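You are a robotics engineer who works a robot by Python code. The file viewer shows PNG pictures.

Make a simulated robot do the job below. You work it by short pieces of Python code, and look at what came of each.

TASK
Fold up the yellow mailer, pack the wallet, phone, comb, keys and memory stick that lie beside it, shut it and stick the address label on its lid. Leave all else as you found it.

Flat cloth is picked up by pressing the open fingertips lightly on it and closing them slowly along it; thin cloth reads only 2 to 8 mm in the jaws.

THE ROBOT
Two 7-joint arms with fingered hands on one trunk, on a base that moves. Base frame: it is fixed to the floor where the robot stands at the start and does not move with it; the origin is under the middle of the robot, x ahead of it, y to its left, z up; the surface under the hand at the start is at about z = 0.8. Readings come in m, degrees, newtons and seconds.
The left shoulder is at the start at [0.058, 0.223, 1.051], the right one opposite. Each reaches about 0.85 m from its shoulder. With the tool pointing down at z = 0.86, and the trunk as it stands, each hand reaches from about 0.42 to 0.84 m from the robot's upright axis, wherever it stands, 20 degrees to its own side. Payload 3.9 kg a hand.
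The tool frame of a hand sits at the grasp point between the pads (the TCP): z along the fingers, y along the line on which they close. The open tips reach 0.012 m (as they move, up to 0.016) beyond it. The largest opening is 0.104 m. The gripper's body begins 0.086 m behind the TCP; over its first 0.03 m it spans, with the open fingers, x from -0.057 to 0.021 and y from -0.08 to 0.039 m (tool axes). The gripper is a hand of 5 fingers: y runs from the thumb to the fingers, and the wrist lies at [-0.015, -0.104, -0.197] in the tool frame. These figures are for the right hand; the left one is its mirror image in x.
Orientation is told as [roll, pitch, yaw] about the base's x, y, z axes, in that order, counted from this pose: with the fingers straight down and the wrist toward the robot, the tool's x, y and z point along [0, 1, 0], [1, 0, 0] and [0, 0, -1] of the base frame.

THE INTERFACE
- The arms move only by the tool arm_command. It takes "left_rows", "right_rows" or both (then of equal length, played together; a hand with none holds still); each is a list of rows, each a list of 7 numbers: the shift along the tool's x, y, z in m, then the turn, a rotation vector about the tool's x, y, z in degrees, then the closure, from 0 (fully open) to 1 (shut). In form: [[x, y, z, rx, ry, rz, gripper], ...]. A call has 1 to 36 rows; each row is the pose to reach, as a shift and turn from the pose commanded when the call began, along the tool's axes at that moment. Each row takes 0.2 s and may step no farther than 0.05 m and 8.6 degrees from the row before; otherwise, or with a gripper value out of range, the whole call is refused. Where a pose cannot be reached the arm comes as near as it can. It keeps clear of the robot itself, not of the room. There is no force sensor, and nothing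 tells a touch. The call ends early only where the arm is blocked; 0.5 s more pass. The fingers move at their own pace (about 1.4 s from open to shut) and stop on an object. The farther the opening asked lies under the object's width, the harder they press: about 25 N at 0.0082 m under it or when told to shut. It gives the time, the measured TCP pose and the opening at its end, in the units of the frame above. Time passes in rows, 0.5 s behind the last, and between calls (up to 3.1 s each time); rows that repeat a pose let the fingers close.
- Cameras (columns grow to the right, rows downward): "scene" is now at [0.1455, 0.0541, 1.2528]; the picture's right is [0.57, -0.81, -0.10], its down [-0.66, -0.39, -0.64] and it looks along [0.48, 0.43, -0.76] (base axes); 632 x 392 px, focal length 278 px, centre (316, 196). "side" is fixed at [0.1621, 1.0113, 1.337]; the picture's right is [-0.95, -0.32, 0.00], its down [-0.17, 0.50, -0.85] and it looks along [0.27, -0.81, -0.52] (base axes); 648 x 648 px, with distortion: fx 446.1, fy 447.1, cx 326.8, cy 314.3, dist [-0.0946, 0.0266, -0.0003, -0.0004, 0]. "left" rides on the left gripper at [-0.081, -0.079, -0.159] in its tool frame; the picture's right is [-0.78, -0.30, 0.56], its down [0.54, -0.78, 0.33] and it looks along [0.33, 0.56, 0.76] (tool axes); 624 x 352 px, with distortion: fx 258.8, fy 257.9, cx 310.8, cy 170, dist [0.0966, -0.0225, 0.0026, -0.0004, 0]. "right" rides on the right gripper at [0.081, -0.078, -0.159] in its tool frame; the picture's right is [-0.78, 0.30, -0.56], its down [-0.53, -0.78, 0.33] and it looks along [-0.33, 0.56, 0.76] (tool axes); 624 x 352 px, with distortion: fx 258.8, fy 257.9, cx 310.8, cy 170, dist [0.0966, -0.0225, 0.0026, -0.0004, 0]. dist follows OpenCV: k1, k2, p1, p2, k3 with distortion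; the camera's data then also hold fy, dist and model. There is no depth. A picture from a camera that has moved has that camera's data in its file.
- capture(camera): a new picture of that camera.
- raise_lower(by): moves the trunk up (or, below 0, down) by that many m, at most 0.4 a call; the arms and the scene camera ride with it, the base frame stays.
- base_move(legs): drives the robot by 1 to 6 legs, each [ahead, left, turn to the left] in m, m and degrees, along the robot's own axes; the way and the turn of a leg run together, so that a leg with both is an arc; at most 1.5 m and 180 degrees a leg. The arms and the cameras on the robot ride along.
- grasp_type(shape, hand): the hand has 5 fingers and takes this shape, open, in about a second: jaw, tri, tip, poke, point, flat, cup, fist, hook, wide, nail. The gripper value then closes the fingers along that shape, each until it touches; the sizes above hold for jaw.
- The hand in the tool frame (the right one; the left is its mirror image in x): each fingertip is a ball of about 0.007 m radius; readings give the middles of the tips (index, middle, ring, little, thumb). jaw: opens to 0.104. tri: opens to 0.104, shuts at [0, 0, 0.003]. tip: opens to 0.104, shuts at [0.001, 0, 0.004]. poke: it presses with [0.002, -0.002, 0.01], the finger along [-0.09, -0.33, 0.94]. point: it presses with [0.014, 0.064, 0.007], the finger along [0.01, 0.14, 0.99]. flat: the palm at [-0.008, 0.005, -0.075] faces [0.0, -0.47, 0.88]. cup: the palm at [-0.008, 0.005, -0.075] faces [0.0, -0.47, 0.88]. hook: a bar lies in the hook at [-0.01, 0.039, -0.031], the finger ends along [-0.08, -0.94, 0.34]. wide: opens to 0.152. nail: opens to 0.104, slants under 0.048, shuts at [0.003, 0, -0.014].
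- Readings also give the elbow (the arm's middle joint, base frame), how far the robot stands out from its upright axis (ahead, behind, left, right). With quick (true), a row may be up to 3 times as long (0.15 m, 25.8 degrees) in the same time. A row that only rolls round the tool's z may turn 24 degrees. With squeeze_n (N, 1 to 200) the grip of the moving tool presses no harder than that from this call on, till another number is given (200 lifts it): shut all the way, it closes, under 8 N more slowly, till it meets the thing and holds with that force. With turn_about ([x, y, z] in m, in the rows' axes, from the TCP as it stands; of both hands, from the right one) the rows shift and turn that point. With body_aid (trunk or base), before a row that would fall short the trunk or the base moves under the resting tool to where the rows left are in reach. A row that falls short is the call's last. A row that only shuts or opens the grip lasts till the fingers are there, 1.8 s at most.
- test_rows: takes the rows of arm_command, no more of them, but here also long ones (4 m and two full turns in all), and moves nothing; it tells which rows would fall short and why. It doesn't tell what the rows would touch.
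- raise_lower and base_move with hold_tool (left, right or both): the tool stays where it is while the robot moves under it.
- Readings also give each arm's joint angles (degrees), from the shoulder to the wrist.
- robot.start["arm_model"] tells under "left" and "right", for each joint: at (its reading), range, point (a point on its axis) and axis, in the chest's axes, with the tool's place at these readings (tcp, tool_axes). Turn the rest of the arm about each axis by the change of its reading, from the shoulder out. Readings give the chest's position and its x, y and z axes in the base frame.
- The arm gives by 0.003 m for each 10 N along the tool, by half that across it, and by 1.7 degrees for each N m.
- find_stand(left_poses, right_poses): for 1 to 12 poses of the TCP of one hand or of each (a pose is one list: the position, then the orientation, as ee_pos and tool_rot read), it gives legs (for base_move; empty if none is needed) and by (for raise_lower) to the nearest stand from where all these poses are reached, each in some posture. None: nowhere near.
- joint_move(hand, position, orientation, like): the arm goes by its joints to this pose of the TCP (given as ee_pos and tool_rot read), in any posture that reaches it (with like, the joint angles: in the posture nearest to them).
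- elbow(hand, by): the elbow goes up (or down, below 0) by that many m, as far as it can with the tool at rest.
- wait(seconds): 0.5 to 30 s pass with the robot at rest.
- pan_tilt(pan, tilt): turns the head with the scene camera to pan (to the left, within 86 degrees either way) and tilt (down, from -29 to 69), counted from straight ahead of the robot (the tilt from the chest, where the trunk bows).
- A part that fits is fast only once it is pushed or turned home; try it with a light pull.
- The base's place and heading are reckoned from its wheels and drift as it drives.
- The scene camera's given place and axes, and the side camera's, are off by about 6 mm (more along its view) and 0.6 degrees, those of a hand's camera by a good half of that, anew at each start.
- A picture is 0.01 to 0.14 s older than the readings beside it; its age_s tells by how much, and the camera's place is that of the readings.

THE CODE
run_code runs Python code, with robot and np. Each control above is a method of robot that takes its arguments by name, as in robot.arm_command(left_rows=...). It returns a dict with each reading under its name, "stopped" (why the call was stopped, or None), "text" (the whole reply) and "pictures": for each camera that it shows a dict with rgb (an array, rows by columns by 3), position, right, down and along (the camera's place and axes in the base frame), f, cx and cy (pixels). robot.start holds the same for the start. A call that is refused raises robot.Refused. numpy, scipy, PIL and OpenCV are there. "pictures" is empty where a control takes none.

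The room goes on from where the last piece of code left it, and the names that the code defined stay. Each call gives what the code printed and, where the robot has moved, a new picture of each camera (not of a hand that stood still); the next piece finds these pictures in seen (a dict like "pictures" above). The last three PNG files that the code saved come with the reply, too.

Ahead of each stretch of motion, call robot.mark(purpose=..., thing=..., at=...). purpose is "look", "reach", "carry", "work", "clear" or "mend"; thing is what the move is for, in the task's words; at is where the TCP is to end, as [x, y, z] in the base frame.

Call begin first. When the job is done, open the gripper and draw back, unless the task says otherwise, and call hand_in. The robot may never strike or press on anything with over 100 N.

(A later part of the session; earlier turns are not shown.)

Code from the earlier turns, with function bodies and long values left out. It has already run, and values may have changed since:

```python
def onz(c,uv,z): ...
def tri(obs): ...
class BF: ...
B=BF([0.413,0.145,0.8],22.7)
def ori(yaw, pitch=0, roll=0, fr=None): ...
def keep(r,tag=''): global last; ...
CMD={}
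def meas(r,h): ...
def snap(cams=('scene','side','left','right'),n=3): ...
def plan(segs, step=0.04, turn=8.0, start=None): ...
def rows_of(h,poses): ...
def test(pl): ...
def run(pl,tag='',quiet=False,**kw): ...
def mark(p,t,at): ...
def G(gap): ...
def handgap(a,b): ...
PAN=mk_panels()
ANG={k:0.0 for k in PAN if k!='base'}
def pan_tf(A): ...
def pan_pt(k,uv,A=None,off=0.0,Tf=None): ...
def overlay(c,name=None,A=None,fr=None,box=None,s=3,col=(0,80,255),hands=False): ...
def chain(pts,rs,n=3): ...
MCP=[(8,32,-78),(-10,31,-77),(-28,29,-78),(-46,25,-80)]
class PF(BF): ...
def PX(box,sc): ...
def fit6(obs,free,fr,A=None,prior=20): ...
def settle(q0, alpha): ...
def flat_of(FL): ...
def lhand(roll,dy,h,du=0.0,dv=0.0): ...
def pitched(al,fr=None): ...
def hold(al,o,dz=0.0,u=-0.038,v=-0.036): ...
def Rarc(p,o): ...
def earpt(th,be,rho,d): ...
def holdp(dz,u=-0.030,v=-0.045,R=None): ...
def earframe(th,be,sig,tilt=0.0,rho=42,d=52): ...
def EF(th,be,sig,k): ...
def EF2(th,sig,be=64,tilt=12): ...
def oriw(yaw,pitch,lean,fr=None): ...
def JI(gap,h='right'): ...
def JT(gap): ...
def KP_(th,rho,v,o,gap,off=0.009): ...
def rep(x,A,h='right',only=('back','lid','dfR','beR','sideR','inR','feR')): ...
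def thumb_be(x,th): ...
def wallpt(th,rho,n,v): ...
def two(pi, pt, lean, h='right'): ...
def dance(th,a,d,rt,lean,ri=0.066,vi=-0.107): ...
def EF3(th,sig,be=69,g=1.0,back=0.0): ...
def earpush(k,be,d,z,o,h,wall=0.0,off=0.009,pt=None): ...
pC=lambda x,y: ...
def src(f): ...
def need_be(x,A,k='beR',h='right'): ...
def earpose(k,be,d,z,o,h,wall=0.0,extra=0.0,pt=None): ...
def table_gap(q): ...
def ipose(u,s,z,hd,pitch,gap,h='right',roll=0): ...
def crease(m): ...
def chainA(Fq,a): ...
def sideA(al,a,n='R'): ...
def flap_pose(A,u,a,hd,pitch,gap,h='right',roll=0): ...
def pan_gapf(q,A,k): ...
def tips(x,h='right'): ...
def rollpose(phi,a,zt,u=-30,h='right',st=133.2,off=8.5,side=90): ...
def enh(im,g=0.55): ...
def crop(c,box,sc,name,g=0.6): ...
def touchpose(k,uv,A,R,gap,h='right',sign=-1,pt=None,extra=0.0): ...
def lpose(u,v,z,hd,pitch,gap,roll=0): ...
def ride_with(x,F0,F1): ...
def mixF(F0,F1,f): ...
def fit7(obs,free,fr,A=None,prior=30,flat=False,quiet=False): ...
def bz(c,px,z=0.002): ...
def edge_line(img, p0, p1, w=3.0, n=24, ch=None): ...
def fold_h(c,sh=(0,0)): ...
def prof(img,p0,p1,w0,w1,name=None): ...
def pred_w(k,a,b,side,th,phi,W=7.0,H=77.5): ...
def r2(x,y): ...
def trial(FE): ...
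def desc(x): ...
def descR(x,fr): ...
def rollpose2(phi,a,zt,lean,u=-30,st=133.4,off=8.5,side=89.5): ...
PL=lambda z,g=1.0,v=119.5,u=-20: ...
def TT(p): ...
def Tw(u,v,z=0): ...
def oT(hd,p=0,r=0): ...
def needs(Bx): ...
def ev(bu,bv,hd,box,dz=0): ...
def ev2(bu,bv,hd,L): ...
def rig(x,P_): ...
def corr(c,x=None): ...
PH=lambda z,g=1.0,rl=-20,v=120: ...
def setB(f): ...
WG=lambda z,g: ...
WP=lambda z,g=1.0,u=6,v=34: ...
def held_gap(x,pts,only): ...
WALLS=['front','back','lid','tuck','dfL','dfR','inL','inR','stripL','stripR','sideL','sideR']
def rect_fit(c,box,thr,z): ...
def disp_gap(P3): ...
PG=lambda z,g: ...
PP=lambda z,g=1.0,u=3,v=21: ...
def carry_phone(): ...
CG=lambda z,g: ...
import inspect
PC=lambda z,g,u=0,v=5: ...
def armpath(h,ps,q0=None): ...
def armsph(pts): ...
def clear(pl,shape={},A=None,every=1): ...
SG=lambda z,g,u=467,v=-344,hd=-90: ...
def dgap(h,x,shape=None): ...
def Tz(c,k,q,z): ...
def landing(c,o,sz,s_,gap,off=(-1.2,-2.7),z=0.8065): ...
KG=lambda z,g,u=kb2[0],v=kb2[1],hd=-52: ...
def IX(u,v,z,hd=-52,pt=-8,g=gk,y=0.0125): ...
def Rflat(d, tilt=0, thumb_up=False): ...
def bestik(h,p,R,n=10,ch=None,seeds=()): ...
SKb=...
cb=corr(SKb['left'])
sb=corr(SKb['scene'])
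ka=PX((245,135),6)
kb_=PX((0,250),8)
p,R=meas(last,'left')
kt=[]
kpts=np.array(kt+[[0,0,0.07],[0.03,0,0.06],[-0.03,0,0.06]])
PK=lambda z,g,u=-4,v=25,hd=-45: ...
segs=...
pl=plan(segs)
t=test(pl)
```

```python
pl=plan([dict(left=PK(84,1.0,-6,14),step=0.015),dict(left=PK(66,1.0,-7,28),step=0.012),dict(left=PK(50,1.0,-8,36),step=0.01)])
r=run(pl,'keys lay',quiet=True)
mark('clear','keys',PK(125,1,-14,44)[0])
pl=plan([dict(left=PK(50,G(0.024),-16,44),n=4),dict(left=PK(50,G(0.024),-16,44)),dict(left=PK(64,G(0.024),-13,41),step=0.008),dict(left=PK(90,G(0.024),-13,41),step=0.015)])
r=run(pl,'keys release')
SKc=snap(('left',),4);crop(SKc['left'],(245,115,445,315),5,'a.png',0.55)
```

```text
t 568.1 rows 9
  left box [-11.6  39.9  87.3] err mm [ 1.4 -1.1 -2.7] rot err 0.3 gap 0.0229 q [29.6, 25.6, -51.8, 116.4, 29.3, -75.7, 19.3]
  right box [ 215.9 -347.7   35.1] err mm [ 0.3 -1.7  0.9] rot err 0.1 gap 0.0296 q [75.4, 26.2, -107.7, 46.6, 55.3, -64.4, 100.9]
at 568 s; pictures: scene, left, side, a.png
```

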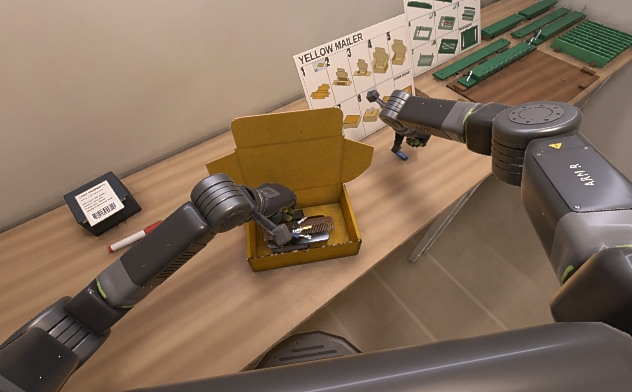

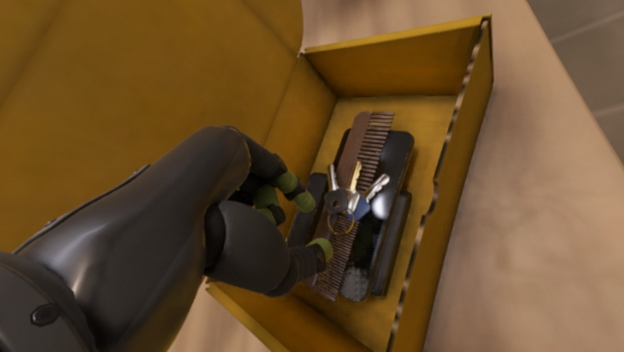

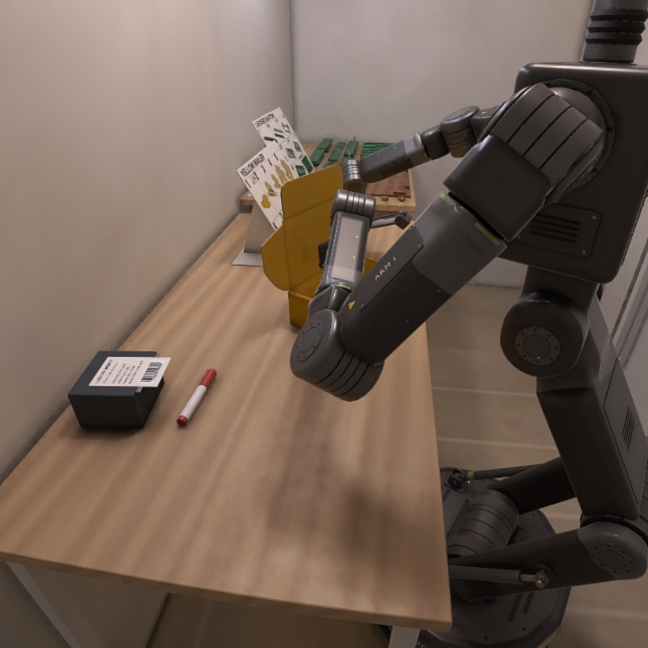

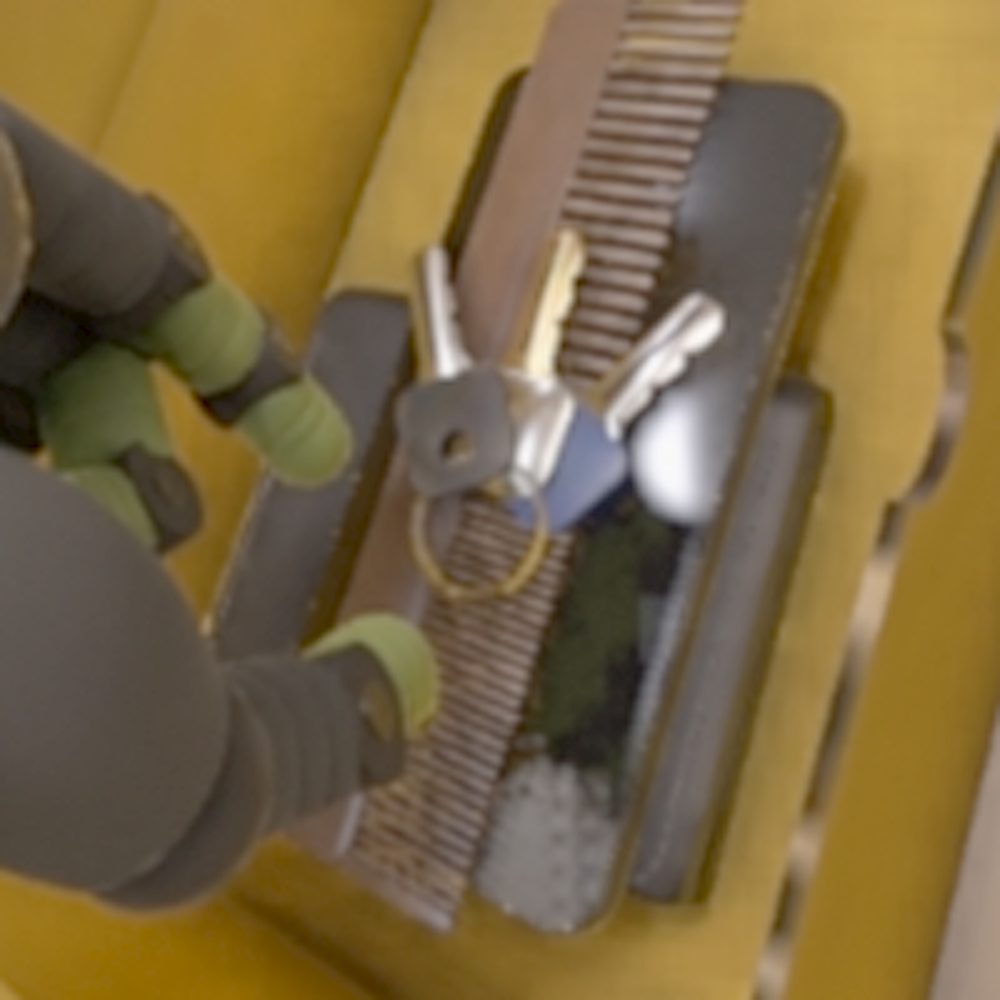

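```python
cc2=corr(SKc['left']);ka=PX((245,115),5)
Bz=lambda q,z:np.round(B.b(onz(cc2,q,0.8005+z/1000))[0]*1000)
for k,q,z in [('dark tip',ka(432,248),41),('gold tip',ka(570,230),38),('blue tip',ka(715,305),36),('ring',ka(470,600),38),('comb end back',(360,111),35),('comb end front',(394,113),34),('phone c',(415,135),30),('comb L',ka(445,930),34)]: print(k,Bz(q,z))
PS=lambda z,g,u=-1,v=-52,hd=15:(B.w(np.array([u,v,z])/1000),ori(hd),g)
for hd in (0,15,30):
    print(hd,rep(PS(29,G(0.026),hd=hd),ANG,'right',only=WALLS))
```

```text
dark tip [ 23. -17.  41.]
gold tip [ -3. -27.  38.]
blue tip [-33. -19.  36.]
ring [-8. 43. 38.]
comb end back [ 16. -80.  35.]
comb end front [-19. -79.  34.]
phone c [-42. -61.  30.]
comb L [-20.  93.  34.]
0 low 34 thumb | front 28th back 29in lid 32in tuck 129pa dfL 156in sideL 129ca stripL 126ca inL 126ca dfR 51cu sideR 16cu stripR 10cu inR 10cu
15 low 34 thumb | front 29th back 32in lid 35in tuck 124pa dfL 146in sideL 148ca stripL 143in inL 143in dfR 44cu sideR 19cu stripR 14cu inR 12cu
30 low 34 thumb | front 33th back 28cu lid 30cu tuck 121pa dfL 137in sideL 139in stripL 133in inL 133in dfR 43cu sideR 23cu stripR 19cu inR 17cu
at 568 s; pictures: none, as the robot has not moved
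```

```python
PS=lambda z,g,u=0,v=-59,hd=25:(B.w(np.array([u,v,z])/1000),ori(hd),g)
SG=lambda z,g,u=467,v=-344.5,hd=-89:(Tw(u,v,z),oT(hd),g)
gs_=CMD['right'][2];gl=CMD['left'][2]
mark('reach','memory stick',SG(-8,0)[0])
segs=[dict(left=(B.w(np.array([-14,60,122])/1000),ori(-45),gl),right=SG(24,gs_),n=2),dict(left=(B.w(np.array([-10,170,135])/1000),ori(-48),gl),right=SG(4,gs_),n=3),dict(left=(B.w(np.array([5,270,140])/1000),ori(-52),gl),right=SG(-8,gs_),n=3)]
pl=plan(segs);clear({'left':pl['left']},dict(left='nail'),every=2);t=test(pl)
if 'short' not in t['text']:
    r=run(pl,'stick down');p,R=meas(r,'right');print(r['right_fingertips'],TT(np.array(r['right_fingertips'])[[0,4]]@R.T+p))
    crop(dict(robot.capture(camera='right')['pictures']['right']),(255,150,375,290),7,'a.png',0.6)
```

```text
left
  0 [438. 116. 106.] hand lid 42 arm tuck 137 disp 360 tab 111 e0.0000 m25 [ 30.  27. -50. 119.  32. -78.  19.]
  2 [460. 157. 126.] hand lid 43 arm tuck 150 disp 323 tab 131 e0.0000 m20 [ 30.  35. -45. 124.  40. -77.  16.]
  4 [495. 221. 135.] hand dfL 37 arm dfL 176 disp 264 tab 140 e0.0000 m19 [ 27.  48. -38. 125.  52. -70.   8.]
  6 [533. 276. 138.] hand dfL 56 arm dfL 201 disp 212 tab 143 e0.0000 m23 [ 24.  59. -32. 121.  66. -63.  -5.]
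  7 [553. 304. 140.] hand dfL 67 arm dfL 220 disp 188 tab 145 e0.0000 m26 [ 22.  64. -30. 118.  74. -60. -13.]
TEST 8 every row is in reach
left fingertips at the last pose, as now bent (base frame): [[0.494, 0.388, 0.935], [0.494, 0.412, 0.986], [0.507, 0.421, 0.994], [0.517, 0.426, 1.001], [0.479, 0.423, 0.936]]
right fingertips at the last pose, as now bent (base frame): [[0.539, -0.269, 0.807], [0.523, -0.246, 0.84], [0.507, -0.247, 0.848], [0.496, -0.248, 0.855], [0.53, -0.225, 0.808]]
t 570.9 rows 8
  left box [  5.7 270.1 134.9] err mm [ 0.7  0.1 -5.1] rot err 0.3 gap 0.0233 q [21.8, 63.2, -30.3, 117.8, 72.7, -59.5, -12.7]
  right box [ 218.8 -348.8   -6.8] err mm [ 1.8 -0.   1.2] rot err 0.4 gap 0.0296 q [69.9, 21.3, -106.1, 35.0, 55.5, -58.3, 97.2]
[[0.0023, 0.0225, -0.0137], [-0.0092, -0.0045, -0.0474], [-0.0246, -0.0074, -0.0553], [-0.0359, -0.0082, -0.0622], [0.0025, -0.0239, -0.0154]] [[ 471.1 -367.8    6.8]
 [ 470.8 -321.4    8.7]]
at 571 s; pictures: scene, right, left, side, a.png
```

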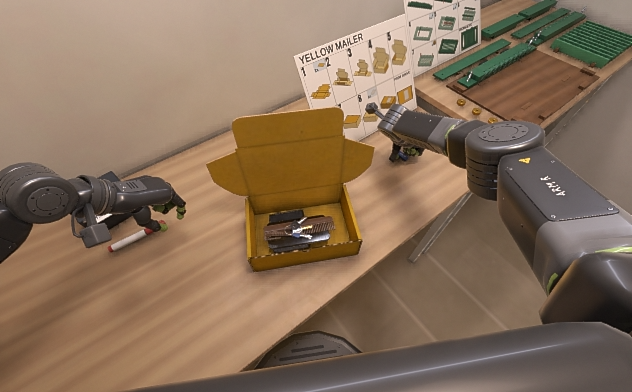

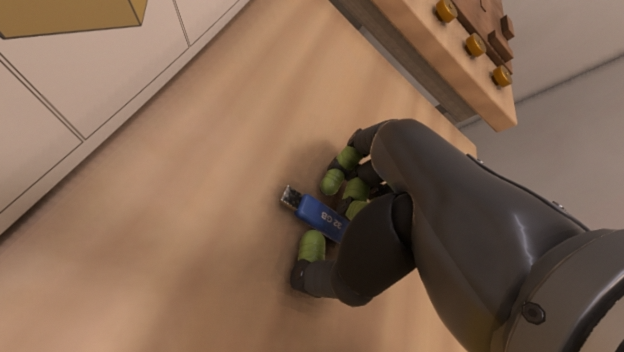

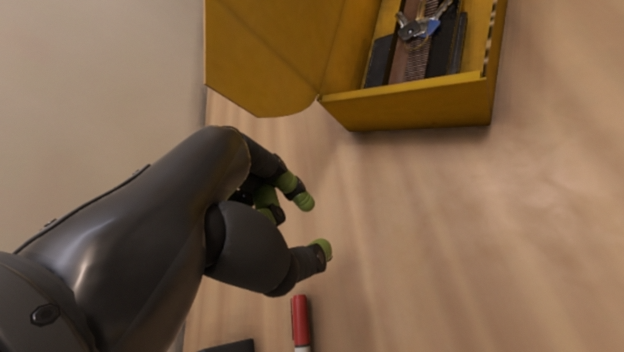

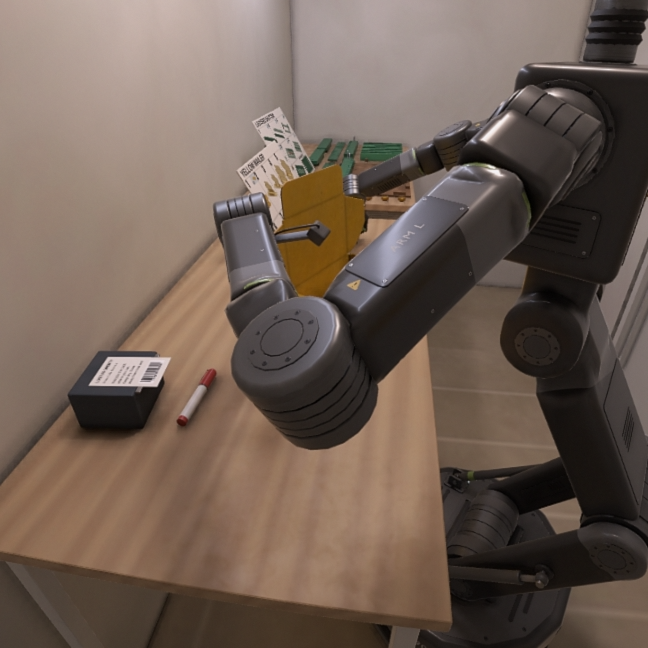

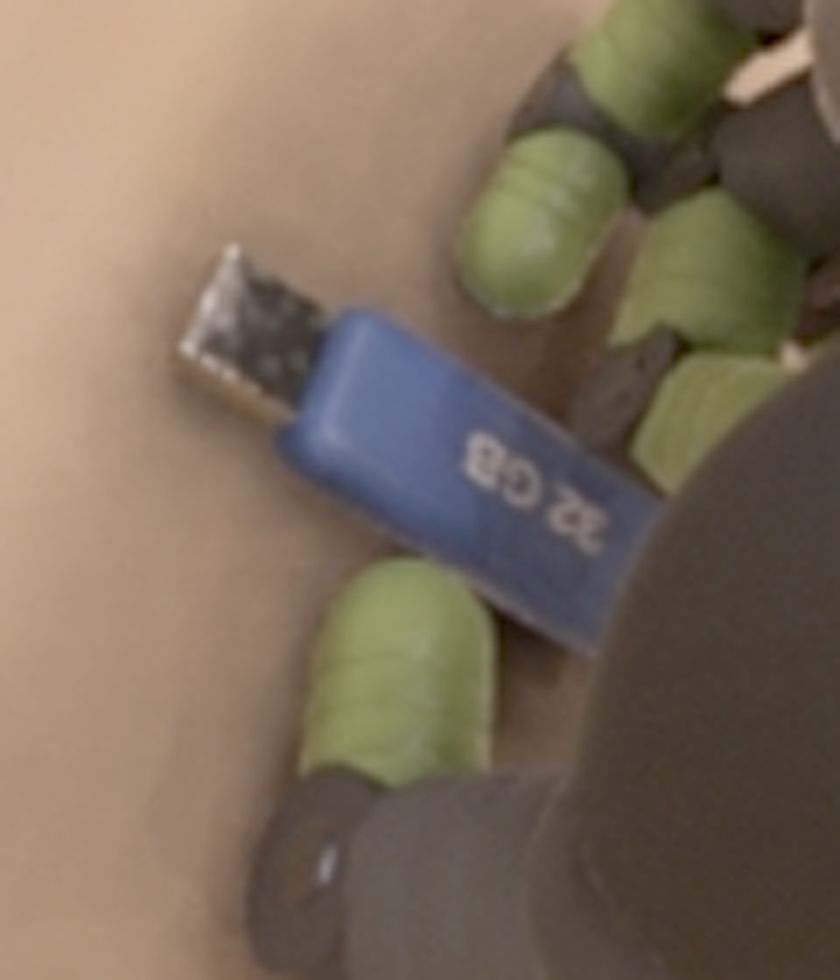

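```python
r=run(dict(right=[SG(-8.5,1.0),SG(-8.5,1.0),SG(-8.5,1.0)]),'stick shut',squeeze_n=5);print(r['right_fingertips'])
if r['right_finger_gap']<0.021:
    mark('carry','memory stick',PS(30,1)[0])
    r=run(plan([dict(right=SG(23,1.0),step=0.008)]),'stick lift');print(r['right_fingertips'])
segs=[dict(right=(Tw(440,-335,60),oT(-80),1.0),step=0.025),dict(right=(B.w(np.array([50,-300,110])/1000),ori(-30),1.0),step=0.04),dict(right=(B.w(np.array([-25,-220,118])/1000),ori(0),1.0),step=0.04),dict(right=PS(110,1.0,-12,-70,23),step=0.04),dict(right=PS(85,1.0,-2,-57),step=0.025),dict(right=PS(50,1.0),step=0.02),dict(right=PS(33,1.0),step=0.01)]
pl=plan(segs);pl2={'right':[(x[0],x[1],G(0.016)) for x in pl['right']]};clear(pl2,every=2)
crop(dict(robot.capture(camera='right')['pictures']['right']),(255,150,375,290),7,'a.png',0.6)
```

```text
t 572.8 rows 3
  left box [  5.6 270.  134.9] err mm [ 0.6  0.  -5.1] rot err 0.4 gap 0.0233 q [21.8, 63.2, -30.4, 117.8, 72.7, -59.5, -12.7]
  right box [ 219.1 -348.5   -5.7] err mm [2.1 0.3 2.8] rot err 0.4 gap 0.0131 q [69.8, 21.2, -106.0, 34.7, 55.5, -58.2, 97.1]
[[0.0027, 0.0136, -0.013], [-0.009, -0.0046, -0.0548], [-0.0243, -0.007, -0.0622], [-0.0357, -0.0067, -0.068], [0.0037, -0.0157, -0.015]]
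t 574.1 rows 4
  left box [  5.3 268.7 136.9] err mm [ 0.3 -1.3 -3.1] rot err 0.4 gap 0.0233 q [21.9, 63.3, -30.3, 118.0, 72.8, -59.6, -12.5]
  right box [ 218.2 -347.9   22.8] err mm [ 1.1  0.9 -0.2] rot err 0.5 gap 0.0125 q [74.3, 24.9, -108.3, 43.1, 56.5, -61.8, 99.5]
[[0.0027, 0.0136, -0.013], [-0.0091, -0.0031, -0.057], [-0.0249, -0.0057, -0.0642], [-0.037, -0.0055, -0.0695], [0.0037, -0.0157, -0.015]]
right
  0 [ 454. -340.   42.] hand dfR 63 arm dfR 66 disp 645 tab 47 e0.0000 m37 [  77.   31. -110.   56.   54.  -63.  101.]
  2 [ 415. -308.   72.] hand dfR 65 arm dfR 69 disp 634 tab 78 e0.0000 m34 [  83.   44. -113.   80.   48.  -64.  103.]
  4 [ 364. -254.   98.] hand dfR 48 arm dfR 107 disp 623 tab 103 e0.0000 m32 [  87.   55. -115.  103.   40.  -66.  103.]
  6 [ 331. -200.  112.] hand dfR 92 arm dfR 153 disp 621 tab 117 e0.0000 m26 [  90.   61. -118.  118.   35.  -65.   98.]
  8 [ 316. -148.  116.] hand dfR 61 arm dfR 184 disp 622 tab 121 e0.0000 m17 [  90.   64. -120.  127.   30.  -61.   91.]
  10 [327. -89. 116.] hand dfR 45 arm dfR 188 disp 601 tab 121 e0.0000 m14 [  90.   59. -120.  130.   28.  -59.   87.]
  12 [366. -25. 112.] hand sideR 37 arm tuck 174 disp 520 tab 117 e0.0000 m17 [  89.   46. -119.  127.   29.  -57.   85.]
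  14 [393.  11.  98.] hand stripR 41 arm tuck 154 disp 470 tab 102 e0.0000 m22 [  87.   39. -118.  122.   30.  -54.   83.]
  16 [401.  13.  68.] hand stripR 25 arm sideR 141 disp 459 tab 73 e0.0000 m27 [  83.   37. -119.  117.   26.  -51.   83.]
  18 [402.  12.  42.] hand stripR 8 arm sideR 115 disp 459 tab 47 e0.0000 m27 [  79.   36. -120.  114.   22.  -50.   84.]
  19 [402.  12.  33.] hand inR 8 arm sideR 107 disp 459 tab 38 e0.0000 m27 [  78.   35. -120.  113.   21.  -49.   84.]
at 574 s; pictures: scene, right, side, a.png
```

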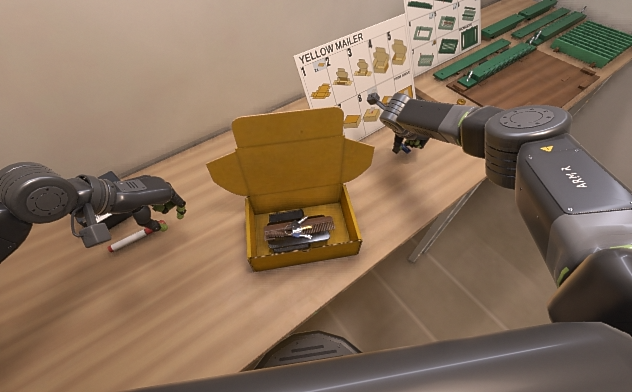

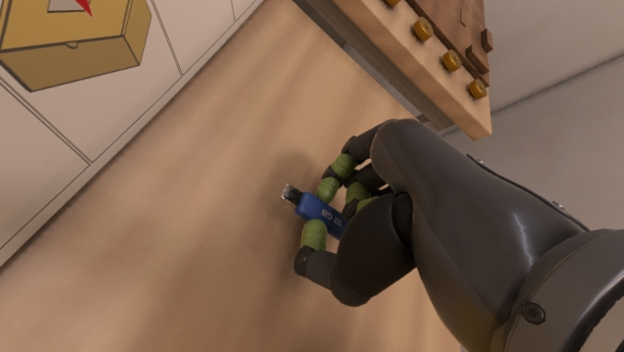

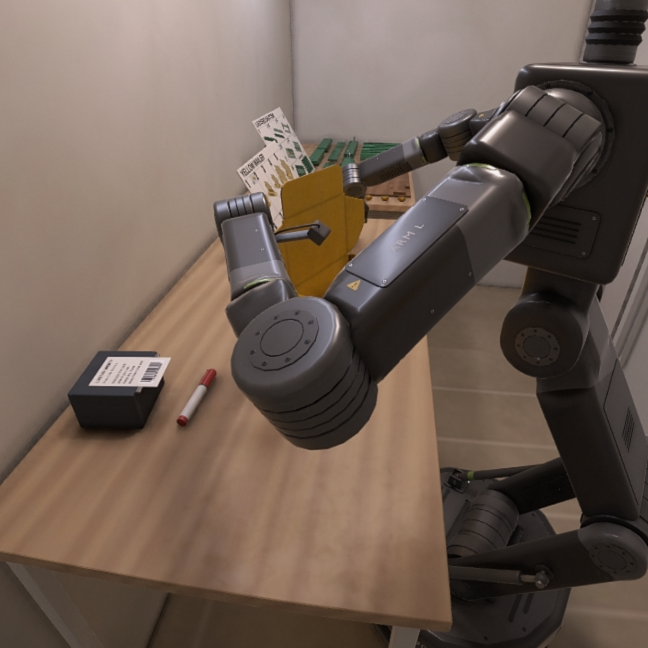

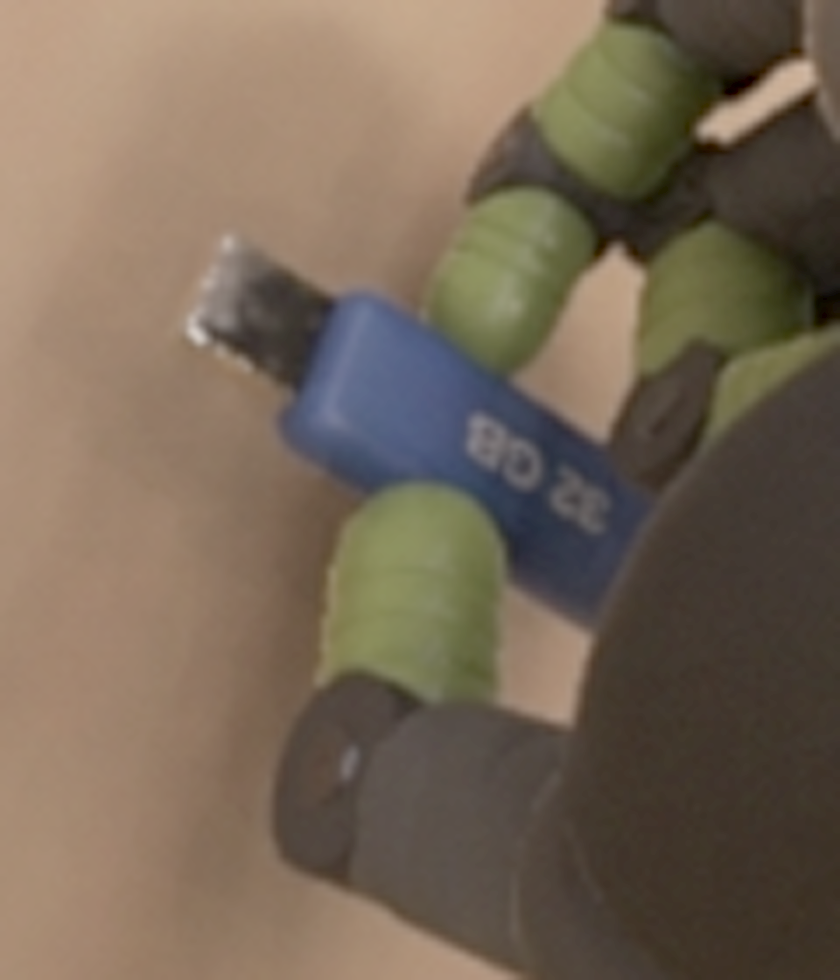

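```python
PS=lambda z,g,u=0,v=-58,hd=25:(B.w(np.array([u,v,z])/1000),ori(hd),g)
segs=segs[:4]+[dict(right=PS(85,1.0,-2,-54),step=0.025),dict(right=PS(50,1.0,-1,-56),step=0.02),dict(right=PS(33,1.0),step=0.01)]
pl=plan(segs);t=test(pl)
if 'short' not in t['text']:
    r=run(pl,'stick carry')
    crop(dict(robot.capture(camera='right')['pictures']['right']),(215,120,395,300),5,'a.png',0.55)
```

```text
TEST 20 every row is in reach
right fingertips at the last pose, as now bent (base frame): [[0.412, 0.095, 0.848], [0.398, 0.08, 0.892], [0.398, 0.064, 0.899], [0.4, 0.052, 0.904], [0.383, 0.09, 0.85]]
t 578.6 rows 20
  left box [  4.4 269.4 135.8] err mm [-0.6 -0.6 -4.2] rot err 0.3 gap 0.0233 q [21.6, 63.1, -30.5, 117.7, 72.5, -59.3, -12.8]
  right box [  2.3 -59.1  33.8] err mm [ 2.3 -1.1  0.8] rot err 0.3 gap 0.0125 q [77.2, 36.3, -118.2, 112.4, 21.7, -49.1, 82.9]
at 579 s; pictures: scene, right, side, a.png
```

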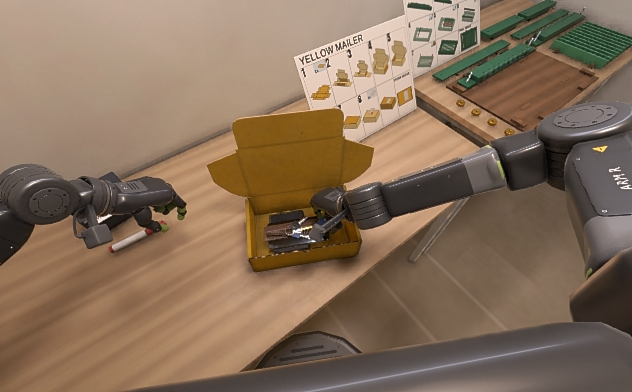

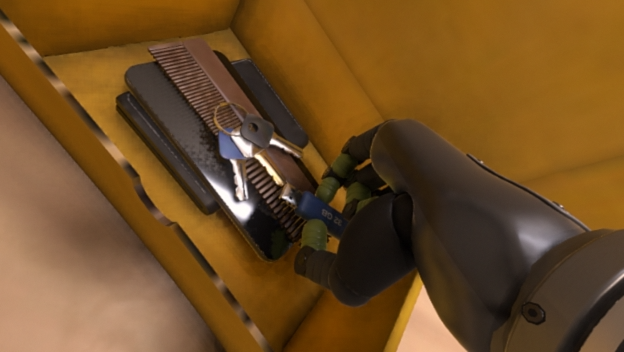

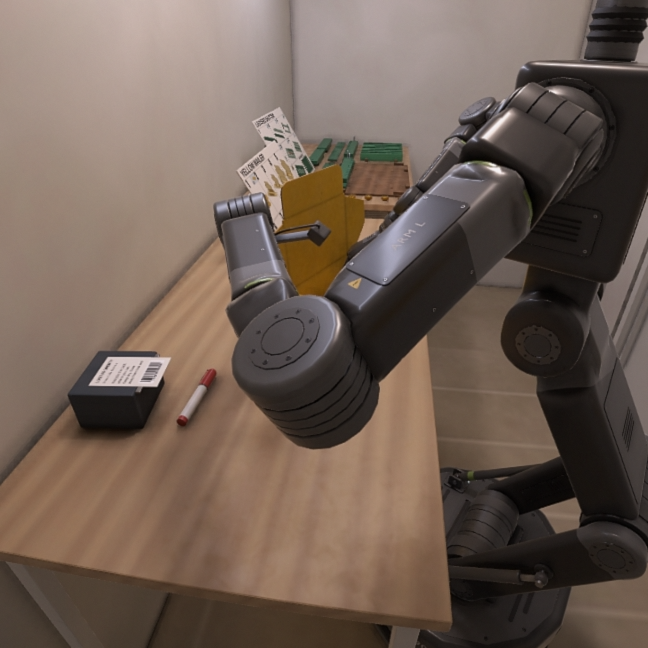

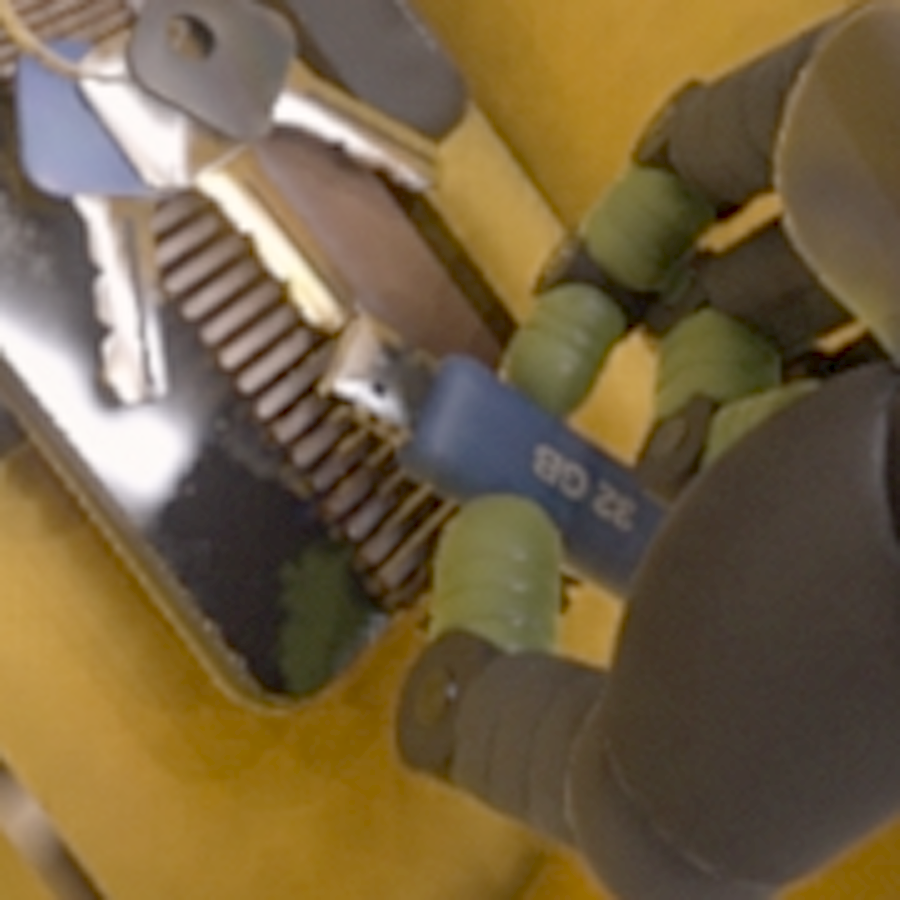

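```python
r=run(dict(right=[PS(29.5,1.0,-2,-57),PS(29.5,G(0.026),-2,-57)]),'stick release',quiet=True)
mark('clear','memory stick',PS(130,1,-25,-50,15)[0])
pl=plan([dict(right=PS(50,G(0.027),-3,-55),step=0.011),dict(right=PS(130,G(0.04),-25,-50,15),step=0.03)])
r=run(pl,'stick clear')
SKd=snap(('right','scene'),4);crop(SKd['right'],(150,60,420,300),4,'a.png',0.55);crop(SKd['scene'],(200,100,400,285),5,'b.png',0.65)
```

```text
t 582.2 rows 5
  left box [  4.3 269.5 136.1] err mm [-0.7 -0.5 -3.9] rot err 0.4 gap 0.0233 q [22.0, 63.3, -30.3, 118.0, 72.9, -59.7, -12.5]
  right box [-21.5 -48.8 130.8] err mm [3.5 1.2 0.8] rot err 0.2 gap 0.0404 q [86.7, 37.1, -112.1, 127.8, 33.2, -68.2, 90.1]
at 582 s; pictures: scene, right, side, a.png, b.png
```

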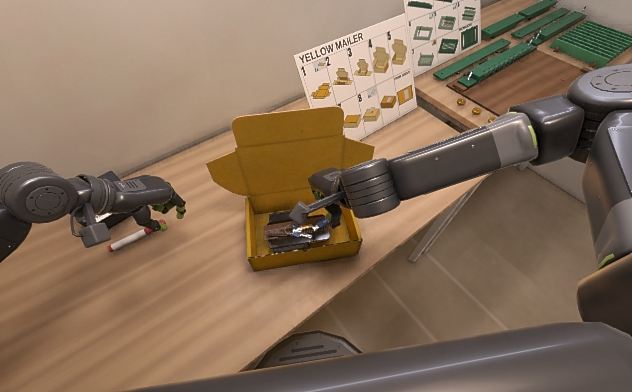

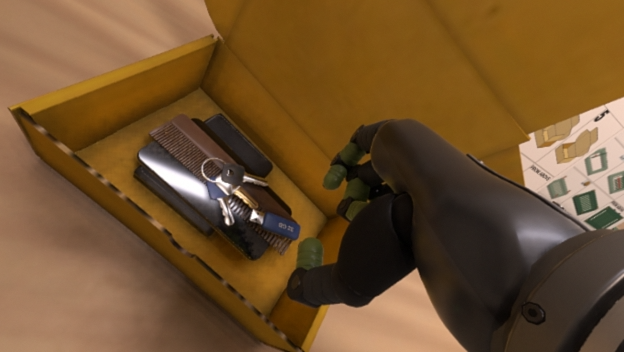

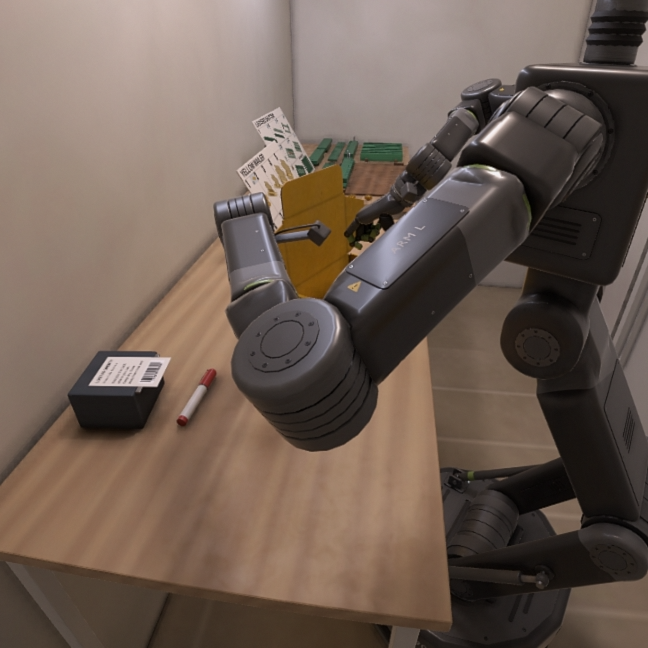

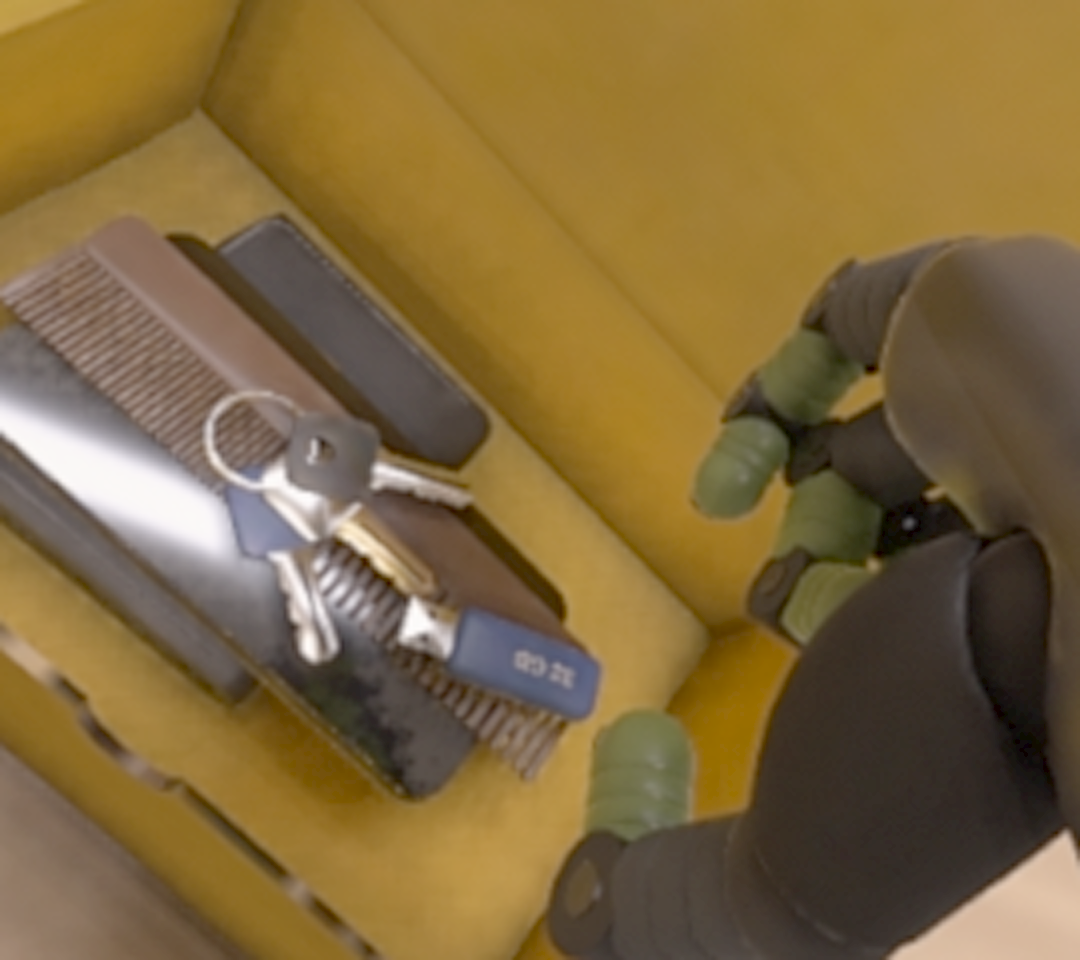

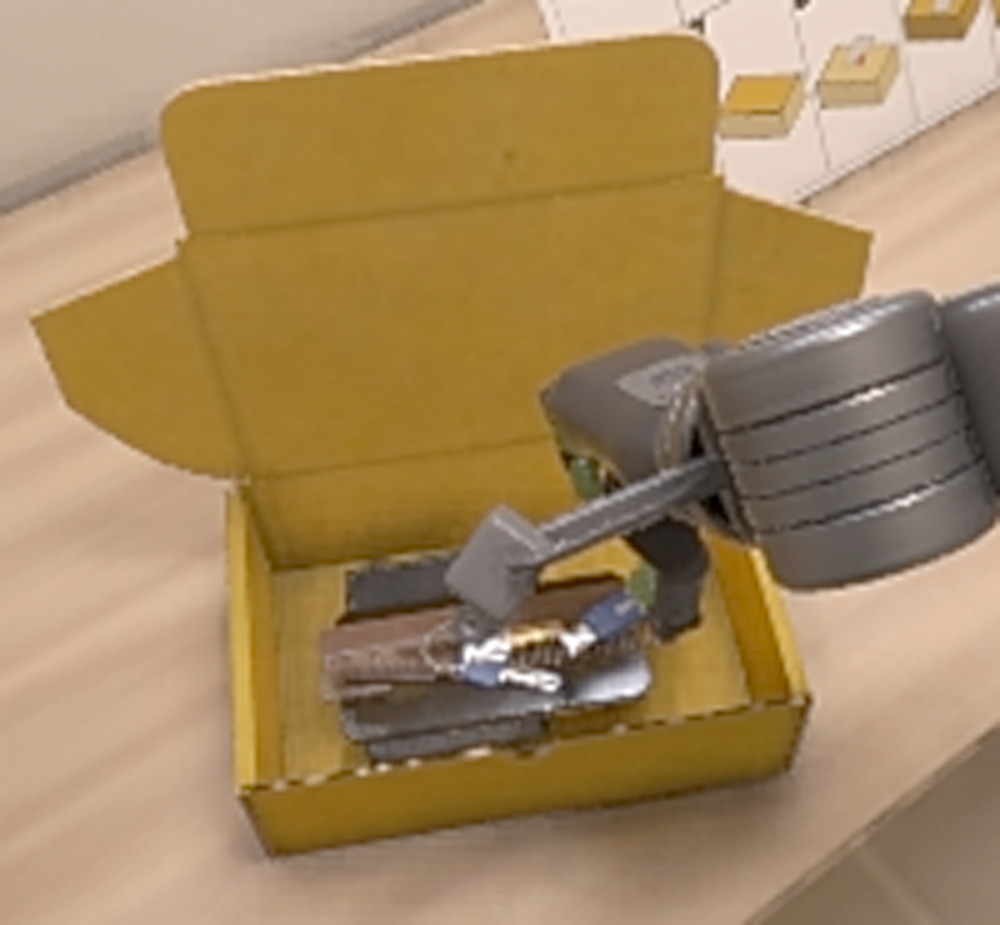

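```python
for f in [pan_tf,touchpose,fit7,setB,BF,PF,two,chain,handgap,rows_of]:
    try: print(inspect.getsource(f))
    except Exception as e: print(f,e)
print({k:(v[0],v[1],v[2],np.array(v[3]).round().tolist()) for k,v in PAN.items() if k in('back','lid','tuck','dfL','dfR','front','inR','sideR','stripR')})
print(MCP,JI(0.02,'right'),JT(0.02))
import types
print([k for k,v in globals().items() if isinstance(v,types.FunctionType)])
import glob;print(sorted(glob.glob('*.png')))
```

```text
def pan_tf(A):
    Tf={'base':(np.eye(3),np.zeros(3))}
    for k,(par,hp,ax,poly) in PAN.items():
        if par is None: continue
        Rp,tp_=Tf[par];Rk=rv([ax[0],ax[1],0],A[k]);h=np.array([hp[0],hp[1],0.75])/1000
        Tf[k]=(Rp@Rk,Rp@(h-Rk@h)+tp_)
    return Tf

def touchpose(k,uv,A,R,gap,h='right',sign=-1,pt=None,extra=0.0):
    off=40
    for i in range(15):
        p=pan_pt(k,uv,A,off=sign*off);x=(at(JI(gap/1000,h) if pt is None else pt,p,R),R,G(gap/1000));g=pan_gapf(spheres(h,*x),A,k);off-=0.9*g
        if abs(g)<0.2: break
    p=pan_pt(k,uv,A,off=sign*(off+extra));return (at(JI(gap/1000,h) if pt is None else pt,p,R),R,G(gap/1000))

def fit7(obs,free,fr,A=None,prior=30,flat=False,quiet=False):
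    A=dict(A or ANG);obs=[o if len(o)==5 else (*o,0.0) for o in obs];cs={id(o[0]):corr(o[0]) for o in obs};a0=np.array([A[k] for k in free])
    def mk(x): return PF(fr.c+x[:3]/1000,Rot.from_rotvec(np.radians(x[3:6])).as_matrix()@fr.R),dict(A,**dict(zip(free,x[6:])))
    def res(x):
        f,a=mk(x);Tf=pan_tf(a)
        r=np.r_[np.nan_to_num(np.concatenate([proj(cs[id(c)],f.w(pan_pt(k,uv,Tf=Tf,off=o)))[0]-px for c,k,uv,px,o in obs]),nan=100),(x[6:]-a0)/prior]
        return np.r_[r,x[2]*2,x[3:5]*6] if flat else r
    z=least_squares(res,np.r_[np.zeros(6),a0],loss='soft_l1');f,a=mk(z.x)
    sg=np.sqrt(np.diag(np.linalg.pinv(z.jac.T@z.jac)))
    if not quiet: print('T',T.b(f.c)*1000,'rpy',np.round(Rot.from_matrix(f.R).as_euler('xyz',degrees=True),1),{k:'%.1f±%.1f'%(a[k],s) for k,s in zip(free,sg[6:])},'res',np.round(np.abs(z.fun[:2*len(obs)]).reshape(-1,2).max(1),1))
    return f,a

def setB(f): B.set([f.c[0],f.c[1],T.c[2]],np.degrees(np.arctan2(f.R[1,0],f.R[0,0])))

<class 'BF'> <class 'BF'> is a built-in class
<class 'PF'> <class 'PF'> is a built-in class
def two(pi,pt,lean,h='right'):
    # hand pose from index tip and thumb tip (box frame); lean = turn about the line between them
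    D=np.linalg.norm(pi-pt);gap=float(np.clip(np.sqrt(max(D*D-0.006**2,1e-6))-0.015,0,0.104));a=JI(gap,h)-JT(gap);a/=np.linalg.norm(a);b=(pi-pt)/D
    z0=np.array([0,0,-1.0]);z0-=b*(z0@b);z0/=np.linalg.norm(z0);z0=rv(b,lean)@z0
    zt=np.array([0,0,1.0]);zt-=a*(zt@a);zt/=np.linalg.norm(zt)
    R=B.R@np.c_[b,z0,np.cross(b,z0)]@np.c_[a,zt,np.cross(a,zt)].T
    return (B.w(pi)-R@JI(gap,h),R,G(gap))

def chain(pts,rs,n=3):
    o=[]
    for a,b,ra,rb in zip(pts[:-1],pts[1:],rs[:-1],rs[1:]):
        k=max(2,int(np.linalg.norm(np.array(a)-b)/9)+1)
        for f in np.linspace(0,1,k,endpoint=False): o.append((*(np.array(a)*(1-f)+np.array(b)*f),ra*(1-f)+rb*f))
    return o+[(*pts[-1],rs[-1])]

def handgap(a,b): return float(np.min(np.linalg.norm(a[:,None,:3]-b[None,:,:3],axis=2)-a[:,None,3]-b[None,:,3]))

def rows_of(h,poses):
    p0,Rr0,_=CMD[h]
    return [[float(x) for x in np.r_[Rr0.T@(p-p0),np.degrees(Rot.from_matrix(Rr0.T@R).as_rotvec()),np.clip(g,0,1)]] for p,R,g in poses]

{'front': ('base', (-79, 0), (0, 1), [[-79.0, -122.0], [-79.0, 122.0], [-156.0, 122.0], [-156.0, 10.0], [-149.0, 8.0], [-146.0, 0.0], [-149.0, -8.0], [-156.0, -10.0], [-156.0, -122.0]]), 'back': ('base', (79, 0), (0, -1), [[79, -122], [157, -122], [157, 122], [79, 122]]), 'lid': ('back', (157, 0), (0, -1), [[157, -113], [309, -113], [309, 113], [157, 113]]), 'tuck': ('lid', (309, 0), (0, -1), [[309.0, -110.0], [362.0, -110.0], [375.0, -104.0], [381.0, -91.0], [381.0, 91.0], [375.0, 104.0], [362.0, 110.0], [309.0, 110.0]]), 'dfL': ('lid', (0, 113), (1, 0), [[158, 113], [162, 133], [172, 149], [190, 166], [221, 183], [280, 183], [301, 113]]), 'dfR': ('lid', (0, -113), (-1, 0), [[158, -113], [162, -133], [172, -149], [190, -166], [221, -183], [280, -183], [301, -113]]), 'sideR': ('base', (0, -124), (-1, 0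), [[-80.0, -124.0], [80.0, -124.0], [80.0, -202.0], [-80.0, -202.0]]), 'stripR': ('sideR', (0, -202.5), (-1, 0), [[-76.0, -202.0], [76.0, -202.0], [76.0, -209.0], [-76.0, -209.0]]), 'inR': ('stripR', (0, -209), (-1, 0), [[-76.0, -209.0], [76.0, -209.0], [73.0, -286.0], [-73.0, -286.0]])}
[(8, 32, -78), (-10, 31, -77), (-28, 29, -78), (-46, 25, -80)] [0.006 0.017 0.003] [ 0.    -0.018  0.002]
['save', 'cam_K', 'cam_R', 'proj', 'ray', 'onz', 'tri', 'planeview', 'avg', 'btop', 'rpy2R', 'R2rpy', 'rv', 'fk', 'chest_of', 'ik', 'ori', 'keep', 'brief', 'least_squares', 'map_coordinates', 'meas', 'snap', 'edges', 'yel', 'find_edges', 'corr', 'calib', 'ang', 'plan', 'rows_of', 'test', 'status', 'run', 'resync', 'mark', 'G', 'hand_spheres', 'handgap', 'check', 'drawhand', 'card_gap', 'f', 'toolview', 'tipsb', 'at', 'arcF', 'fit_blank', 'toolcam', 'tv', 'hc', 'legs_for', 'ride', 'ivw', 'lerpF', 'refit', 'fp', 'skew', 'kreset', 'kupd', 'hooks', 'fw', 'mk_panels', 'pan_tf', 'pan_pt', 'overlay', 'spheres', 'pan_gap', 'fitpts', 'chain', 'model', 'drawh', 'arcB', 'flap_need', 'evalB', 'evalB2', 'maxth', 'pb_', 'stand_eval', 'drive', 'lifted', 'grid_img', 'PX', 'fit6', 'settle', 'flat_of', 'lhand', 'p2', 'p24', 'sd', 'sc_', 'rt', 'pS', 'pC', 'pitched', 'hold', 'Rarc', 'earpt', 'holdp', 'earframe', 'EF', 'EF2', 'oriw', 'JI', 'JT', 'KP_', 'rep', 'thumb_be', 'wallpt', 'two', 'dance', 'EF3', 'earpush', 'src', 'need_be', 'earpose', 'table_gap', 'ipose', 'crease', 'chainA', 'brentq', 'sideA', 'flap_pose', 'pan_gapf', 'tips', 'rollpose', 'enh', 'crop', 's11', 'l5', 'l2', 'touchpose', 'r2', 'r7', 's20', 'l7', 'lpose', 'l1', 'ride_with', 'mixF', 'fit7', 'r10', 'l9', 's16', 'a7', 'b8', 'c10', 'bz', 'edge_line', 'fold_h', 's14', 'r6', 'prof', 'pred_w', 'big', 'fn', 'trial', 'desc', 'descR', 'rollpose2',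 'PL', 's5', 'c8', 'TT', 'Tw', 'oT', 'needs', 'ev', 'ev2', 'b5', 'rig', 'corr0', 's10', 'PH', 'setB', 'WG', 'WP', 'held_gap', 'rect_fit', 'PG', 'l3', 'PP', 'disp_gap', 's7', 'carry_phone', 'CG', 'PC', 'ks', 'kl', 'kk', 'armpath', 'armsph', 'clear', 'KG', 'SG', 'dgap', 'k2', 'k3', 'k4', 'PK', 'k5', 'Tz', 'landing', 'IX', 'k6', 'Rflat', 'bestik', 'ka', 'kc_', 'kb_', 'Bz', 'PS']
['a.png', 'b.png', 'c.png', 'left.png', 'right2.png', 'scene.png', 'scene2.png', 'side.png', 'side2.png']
at 582 s; pictures: none, as the robot has not moved
```

```python
SKe=snap(('scene','side','left','right'),4)
overlay(SKe['scene'],'a.png',box=(195,95,395,285),s=5);overlay(SKe['right'],'b.png',s=2);overlay(SKe['left'],'c.png',s=2)
print(np.round(pan_pt('tuck',[[309,0],[381,0]])*1000,1),np.round(pan_pt('lid',[[157,0]])*1000,1))
```

```text
[[ 97.9   0.  230. ]
 [103.4   0.  301.8]] [86.2  0.  78.4]
at 582 s; pictures: a.png, b.png, c.png
```

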